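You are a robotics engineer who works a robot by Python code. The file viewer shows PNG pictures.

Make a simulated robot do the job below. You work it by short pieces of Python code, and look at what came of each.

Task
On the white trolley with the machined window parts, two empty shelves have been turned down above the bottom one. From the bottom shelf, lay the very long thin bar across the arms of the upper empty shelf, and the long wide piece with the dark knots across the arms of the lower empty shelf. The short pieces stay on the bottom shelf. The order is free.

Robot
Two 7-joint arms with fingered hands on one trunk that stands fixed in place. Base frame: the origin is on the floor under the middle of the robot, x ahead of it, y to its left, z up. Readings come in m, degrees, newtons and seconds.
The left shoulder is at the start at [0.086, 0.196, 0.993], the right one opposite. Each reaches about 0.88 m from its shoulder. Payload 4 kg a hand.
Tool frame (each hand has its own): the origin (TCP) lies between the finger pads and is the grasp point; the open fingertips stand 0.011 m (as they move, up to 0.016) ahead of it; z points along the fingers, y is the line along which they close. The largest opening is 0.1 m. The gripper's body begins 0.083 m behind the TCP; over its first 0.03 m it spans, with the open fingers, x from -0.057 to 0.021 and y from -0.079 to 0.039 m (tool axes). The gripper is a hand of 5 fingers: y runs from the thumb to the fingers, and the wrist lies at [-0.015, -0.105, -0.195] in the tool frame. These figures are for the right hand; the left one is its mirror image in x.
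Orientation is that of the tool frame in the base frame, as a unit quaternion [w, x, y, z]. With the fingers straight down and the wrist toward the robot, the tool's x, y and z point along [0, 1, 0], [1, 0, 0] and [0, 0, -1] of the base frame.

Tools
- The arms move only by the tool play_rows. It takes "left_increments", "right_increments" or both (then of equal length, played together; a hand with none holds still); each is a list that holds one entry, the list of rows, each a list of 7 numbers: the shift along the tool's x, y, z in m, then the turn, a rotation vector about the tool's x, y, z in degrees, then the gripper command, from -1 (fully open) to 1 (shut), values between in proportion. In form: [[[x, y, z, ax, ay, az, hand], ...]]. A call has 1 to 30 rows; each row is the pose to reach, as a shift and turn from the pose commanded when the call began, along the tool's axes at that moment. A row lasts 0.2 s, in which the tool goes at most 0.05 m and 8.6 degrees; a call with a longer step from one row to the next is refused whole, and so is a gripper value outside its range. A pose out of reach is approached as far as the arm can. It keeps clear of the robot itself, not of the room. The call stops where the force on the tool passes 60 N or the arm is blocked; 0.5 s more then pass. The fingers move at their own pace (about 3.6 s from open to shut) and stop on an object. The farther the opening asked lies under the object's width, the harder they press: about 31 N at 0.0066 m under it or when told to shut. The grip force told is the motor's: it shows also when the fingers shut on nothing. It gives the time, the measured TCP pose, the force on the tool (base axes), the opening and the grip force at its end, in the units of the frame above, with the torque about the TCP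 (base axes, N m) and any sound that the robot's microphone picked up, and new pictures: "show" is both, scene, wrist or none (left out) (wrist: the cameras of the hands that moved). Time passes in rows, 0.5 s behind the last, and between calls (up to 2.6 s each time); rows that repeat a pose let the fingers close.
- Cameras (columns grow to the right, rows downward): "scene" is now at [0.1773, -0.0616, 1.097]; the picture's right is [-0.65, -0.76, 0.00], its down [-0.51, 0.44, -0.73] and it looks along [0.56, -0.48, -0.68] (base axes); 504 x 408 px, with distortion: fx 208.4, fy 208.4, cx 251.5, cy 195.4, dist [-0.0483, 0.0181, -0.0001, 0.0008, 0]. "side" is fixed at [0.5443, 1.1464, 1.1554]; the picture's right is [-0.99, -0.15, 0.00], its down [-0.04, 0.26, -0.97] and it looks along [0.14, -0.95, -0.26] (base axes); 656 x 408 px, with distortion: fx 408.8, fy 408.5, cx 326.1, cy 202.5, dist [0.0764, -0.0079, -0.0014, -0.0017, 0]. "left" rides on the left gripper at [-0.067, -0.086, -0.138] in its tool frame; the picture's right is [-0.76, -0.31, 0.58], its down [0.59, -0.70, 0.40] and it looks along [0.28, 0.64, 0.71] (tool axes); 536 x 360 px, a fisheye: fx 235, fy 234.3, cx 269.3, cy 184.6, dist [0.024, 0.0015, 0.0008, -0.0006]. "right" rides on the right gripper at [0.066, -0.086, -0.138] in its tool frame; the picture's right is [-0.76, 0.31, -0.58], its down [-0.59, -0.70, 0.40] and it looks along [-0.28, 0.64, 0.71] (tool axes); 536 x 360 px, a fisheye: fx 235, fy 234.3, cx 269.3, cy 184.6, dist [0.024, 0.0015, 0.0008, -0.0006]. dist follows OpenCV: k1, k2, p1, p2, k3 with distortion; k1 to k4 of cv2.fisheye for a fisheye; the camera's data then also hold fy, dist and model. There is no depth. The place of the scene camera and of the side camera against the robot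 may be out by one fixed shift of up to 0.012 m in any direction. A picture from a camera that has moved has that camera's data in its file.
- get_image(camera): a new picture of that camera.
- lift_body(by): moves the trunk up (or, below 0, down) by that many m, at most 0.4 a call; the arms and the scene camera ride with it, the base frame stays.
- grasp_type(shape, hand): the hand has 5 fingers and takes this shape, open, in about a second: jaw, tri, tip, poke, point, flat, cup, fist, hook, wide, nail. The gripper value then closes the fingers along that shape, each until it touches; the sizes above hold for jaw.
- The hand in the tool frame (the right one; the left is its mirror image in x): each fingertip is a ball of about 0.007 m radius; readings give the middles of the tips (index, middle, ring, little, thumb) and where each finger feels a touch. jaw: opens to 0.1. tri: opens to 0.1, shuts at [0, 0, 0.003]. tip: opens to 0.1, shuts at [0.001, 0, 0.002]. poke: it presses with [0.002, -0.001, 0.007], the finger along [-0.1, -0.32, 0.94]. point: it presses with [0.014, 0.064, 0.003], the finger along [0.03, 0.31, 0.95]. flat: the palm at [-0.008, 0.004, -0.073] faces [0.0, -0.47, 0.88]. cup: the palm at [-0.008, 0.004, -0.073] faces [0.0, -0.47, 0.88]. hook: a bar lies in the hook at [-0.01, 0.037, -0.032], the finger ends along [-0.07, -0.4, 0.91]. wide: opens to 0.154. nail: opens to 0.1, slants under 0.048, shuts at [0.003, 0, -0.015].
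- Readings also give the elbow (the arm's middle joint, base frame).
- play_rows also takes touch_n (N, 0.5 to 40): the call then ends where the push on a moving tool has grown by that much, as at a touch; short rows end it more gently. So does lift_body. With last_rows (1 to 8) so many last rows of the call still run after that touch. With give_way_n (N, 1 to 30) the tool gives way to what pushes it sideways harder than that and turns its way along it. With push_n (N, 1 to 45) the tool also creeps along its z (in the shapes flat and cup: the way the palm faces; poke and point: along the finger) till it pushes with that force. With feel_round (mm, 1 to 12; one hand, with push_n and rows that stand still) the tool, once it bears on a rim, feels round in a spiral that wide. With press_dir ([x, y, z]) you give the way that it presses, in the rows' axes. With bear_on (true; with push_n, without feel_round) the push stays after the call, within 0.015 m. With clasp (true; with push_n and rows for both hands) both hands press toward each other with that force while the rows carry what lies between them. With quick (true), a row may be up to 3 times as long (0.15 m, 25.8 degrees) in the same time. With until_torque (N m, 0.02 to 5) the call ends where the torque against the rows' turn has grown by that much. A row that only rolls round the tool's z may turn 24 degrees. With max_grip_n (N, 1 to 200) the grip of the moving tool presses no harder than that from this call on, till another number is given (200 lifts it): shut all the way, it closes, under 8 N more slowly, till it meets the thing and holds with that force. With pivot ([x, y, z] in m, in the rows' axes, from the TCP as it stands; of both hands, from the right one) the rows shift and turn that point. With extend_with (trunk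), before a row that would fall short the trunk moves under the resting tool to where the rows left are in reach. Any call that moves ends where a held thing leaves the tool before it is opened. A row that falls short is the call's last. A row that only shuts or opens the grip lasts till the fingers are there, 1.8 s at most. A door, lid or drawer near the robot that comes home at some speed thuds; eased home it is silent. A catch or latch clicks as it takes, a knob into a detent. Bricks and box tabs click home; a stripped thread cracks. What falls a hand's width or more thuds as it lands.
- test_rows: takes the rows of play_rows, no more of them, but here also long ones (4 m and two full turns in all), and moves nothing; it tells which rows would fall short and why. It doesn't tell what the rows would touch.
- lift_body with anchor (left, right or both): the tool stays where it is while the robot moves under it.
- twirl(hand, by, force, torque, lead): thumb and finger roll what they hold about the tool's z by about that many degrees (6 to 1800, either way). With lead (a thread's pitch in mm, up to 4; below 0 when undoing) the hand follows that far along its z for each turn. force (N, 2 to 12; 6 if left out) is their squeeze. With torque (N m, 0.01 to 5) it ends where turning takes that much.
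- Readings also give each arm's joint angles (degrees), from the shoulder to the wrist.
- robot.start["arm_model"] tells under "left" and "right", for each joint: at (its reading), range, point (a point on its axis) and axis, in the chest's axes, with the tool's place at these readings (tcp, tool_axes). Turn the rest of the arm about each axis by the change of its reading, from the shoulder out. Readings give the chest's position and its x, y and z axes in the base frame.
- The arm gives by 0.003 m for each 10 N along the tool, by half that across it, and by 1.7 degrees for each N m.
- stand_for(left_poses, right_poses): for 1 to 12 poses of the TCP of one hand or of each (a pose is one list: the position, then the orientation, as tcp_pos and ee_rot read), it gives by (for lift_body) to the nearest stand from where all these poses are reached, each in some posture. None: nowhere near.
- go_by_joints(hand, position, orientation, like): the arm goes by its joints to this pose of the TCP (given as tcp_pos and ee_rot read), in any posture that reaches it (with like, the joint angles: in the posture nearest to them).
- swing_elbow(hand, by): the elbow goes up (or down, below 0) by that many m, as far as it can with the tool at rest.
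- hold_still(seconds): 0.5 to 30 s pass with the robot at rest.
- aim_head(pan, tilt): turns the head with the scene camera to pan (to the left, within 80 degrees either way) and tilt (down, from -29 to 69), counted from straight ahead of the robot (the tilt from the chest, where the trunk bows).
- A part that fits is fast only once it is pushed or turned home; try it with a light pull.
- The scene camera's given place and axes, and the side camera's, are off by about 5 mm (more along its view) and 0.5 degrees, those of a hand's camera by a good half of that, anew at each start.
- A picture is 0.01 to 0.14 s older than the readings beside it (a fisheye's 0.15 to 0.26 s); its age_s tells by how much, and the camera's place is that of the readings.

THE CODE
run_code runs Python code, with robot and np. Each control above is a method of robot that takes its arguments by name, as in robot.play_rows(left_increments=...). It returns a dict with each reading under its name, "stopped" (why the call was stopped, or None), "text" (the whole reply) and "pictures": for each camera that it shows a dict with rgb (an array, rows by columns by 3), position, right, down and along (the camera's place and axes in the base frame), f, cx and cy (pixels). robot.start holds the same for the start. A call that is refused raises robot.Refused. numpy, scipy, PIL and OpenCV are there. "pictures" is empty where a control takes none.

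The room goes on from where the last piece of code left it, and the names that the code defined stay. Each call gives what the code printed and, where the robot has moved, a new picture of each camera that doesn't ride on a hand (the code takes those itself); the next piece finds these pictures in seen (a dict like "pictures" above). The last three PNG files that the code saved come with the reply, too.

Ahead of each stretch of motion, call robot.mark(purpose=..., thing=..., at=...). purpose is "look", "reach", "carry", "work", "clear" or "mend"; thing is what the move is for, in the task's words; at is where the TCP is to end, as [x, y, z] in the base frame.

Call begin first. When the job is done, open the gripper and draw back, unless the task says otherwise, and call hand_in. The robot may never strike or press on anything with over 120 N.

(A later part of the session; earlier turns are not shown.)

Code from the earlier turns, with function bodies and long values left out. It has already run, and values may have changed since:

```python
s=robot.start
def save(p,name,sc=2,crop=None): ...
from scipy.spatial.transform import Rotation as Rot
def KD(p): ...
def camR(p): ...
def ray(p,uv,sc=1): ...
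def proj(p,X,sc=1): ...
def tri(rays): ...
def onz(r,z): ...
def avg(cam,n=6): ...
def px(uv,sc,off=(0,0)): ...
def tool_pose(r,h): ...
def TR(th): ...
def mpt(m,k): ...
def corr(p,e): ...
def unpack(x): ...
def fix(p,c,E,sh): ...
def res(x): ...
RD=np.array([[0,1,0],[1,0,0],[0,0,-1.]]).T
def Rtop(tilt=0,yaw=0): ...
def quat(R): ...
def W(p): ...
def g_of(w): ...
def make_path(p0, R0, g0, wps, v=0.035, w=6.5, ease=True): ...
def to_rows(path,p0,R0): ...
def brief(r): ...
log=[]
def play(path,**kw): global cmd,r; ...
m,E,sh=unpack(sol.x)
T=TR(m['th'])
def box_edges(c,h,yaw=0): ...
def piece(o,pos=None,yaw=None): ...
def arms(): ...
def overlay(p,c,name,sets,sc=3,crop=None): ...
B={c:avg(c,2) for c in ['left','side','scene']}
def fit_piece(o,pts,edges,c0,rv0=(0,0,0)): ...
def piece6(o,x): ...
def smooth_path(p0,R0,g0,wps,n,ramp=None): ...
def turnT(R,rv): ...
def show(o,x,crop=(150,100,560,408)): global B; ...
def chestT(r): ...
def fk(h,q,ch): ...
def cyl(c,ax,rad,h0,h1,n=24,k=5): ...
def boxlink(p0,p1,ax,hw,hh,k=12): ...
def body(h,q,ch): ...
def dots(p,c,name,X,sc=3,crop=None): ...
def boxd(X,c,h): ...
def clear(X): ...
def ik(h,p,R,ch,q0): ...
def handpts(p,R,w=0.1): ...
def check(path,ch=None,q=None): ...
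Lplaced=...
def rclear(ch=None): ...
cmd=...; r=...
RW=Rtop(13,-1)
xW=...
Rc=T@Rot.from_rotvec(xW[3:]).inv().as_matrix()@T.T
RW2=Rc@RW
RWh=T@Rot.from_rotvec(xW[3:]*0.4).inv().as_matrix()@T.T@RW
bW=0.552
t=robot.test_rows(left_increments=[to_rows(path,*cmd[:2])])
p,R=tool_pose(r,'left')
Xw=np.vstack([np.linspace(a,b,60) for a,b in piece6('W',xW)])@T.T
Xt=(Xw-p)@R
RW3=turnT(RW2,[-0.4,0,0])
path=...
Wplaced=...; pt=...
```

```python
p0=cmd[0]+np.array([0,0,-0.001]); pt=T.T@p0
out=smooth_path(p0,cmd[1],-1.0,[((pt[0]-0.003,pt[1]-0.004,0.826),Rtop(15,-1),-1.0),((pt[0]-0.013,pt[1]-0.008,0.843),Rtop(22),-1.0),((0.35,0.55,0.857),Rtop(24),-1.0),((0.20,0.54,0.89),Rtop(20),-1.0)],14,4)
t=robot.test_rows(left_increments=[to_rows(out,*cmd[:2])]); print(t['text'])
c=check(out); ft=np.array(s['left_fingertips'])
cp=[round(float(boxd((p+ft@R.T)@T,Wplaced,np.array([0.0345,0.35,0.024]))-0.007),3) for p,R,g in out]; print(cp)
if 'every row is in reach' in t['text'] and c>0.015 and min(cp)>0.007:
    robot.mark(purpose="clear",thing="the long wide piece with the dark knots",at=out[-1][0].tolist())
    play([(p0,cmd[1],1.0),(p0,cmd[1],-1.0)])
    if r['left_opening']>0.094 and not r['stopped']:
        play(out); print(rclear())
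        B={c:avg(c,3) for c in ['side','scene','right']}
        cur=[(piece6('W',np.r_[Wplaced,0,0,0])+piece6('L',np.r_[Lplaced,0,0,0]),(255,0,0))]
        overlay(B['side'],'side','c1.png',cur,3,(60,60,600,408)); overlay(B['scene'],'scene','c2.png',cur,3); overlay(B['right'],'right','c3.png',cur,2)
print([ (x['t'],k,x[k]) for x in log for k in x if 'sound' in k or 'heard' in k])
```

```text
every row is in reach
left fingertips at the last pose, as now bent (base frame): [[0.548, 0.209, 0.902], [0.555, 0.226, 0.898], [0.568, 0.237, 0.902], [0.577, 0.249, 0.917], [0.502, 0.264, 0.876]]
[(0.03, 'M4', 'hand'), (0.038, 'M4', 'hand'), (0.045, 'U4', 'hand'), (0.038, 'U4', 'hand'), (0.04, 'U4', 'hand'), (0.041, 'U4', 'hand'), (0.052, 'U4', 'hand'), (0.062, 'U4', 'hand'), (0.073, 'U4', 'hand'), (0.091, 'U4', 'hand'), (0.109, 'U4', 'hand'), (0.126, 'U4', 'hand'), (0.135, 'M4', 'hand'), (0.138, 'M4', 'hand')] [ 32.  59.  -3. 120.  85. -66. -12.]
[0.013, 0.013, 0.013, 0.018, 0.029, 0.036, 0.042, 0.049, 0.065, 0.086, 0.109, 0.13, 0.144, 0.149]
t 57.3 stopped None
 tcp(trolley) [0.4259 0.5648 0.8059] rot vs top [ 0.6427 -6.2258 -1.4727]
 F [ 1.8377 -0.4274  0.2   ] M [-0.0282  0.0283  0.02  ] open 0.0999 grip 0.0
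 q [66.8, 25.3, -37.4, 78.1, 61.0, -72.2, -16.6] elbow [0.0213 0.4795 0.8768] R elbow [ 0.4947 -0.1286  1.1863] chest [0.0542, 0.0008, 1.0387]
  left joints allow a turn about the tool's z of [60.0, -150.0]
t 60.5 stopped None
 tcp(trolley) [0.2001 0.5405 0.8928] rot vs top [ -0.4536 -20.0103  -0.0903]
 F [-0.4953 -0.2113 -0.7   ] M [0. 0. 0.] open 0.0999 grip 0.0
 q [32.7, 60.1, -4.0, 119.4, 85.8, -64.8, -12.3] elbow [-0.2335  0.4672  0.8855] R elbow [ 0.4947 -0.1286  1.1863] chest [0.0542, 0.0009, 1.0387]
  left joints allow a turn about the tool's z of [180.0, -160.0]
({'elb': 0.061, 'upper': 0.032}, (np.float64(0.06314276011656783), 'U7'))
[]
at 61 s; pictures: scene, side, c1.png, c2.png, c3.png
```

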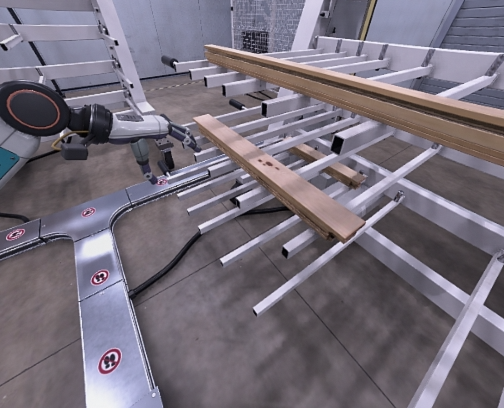

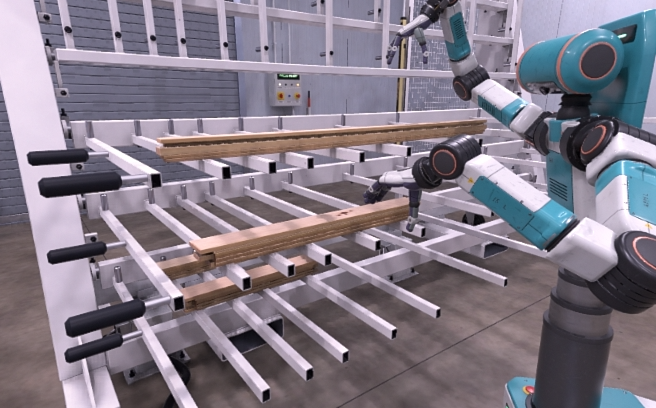

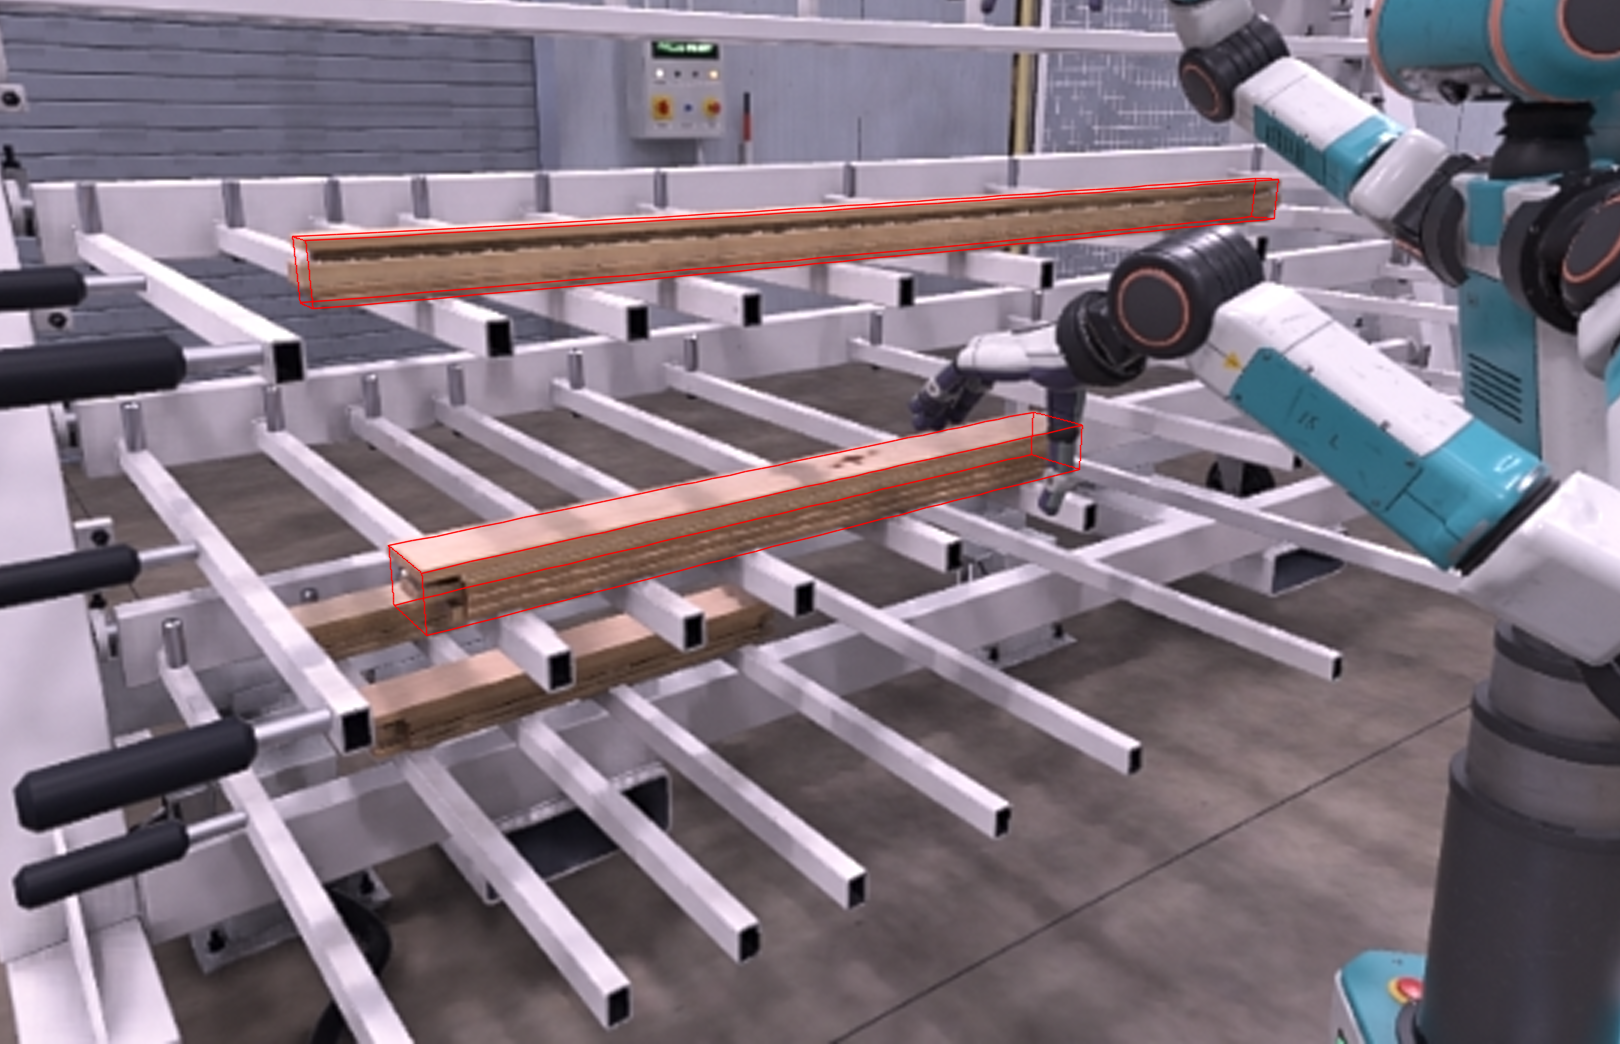

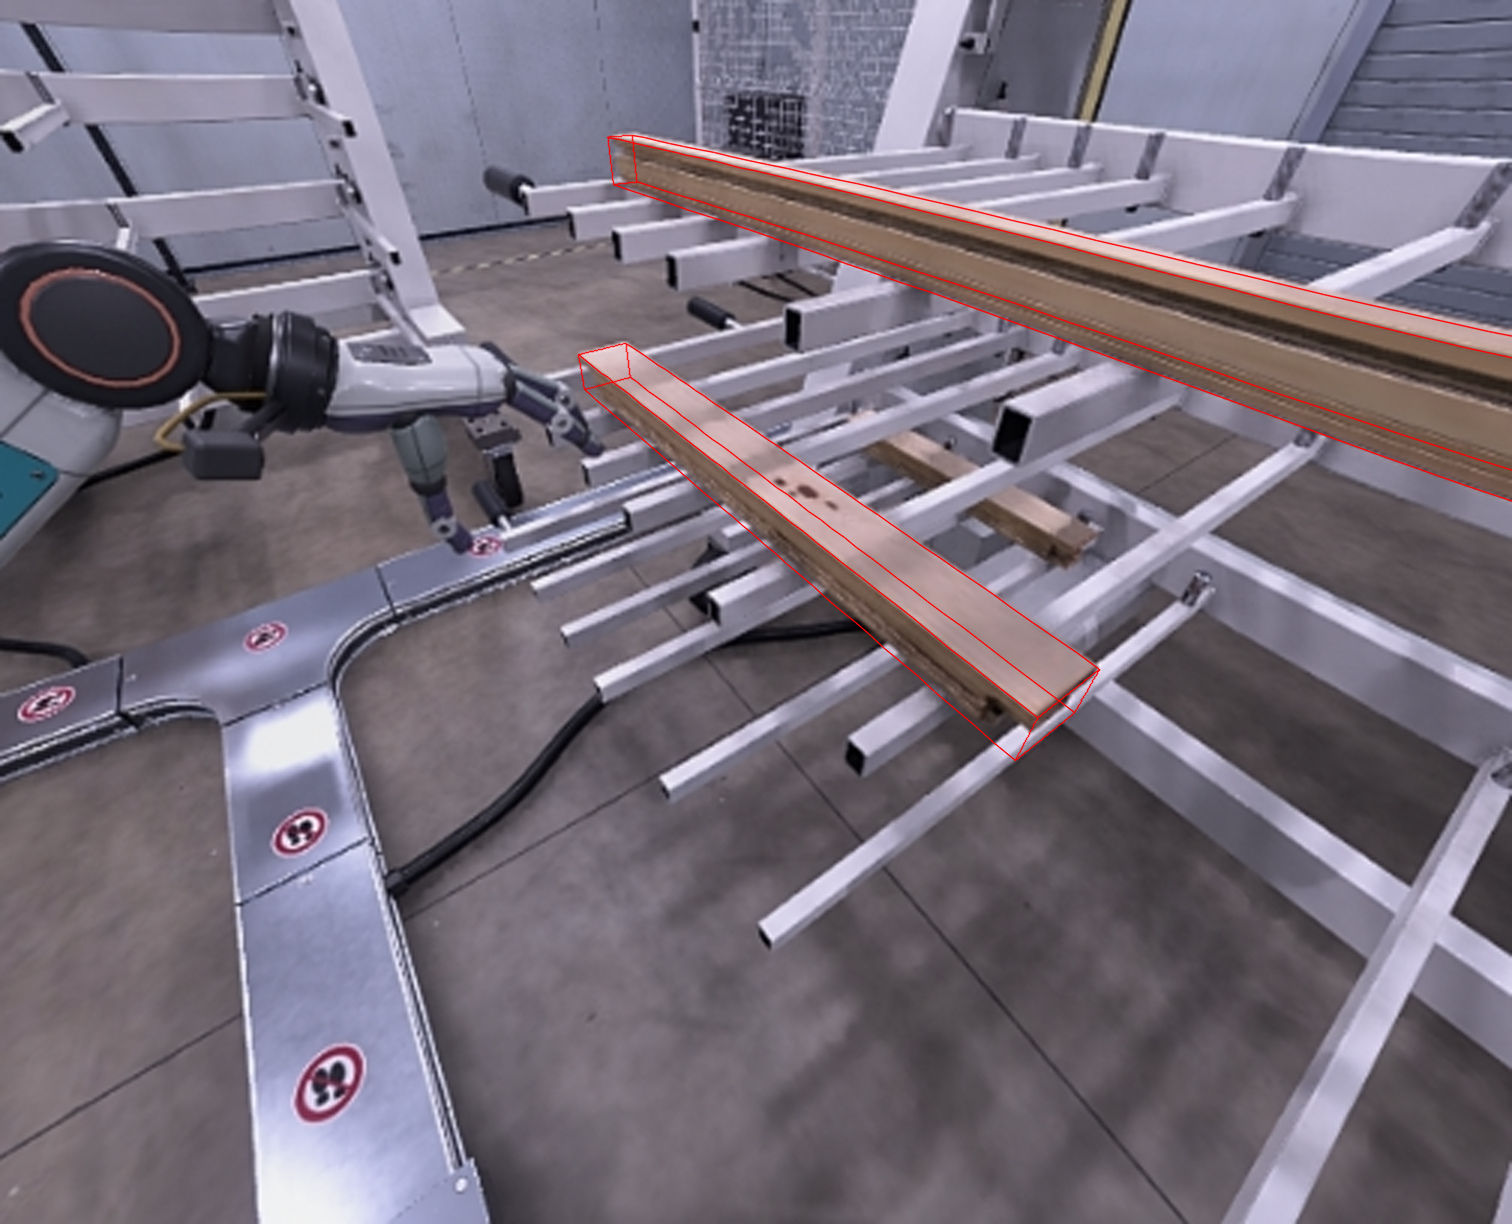

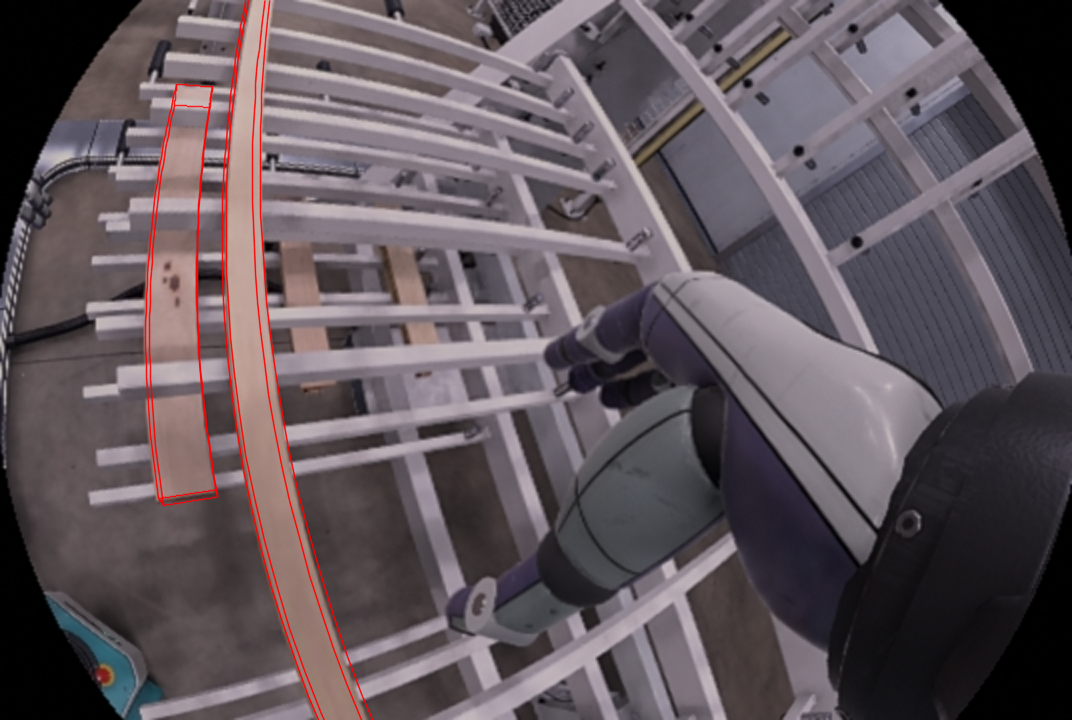

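Request:
hand_in()

```text
Handed in.
```

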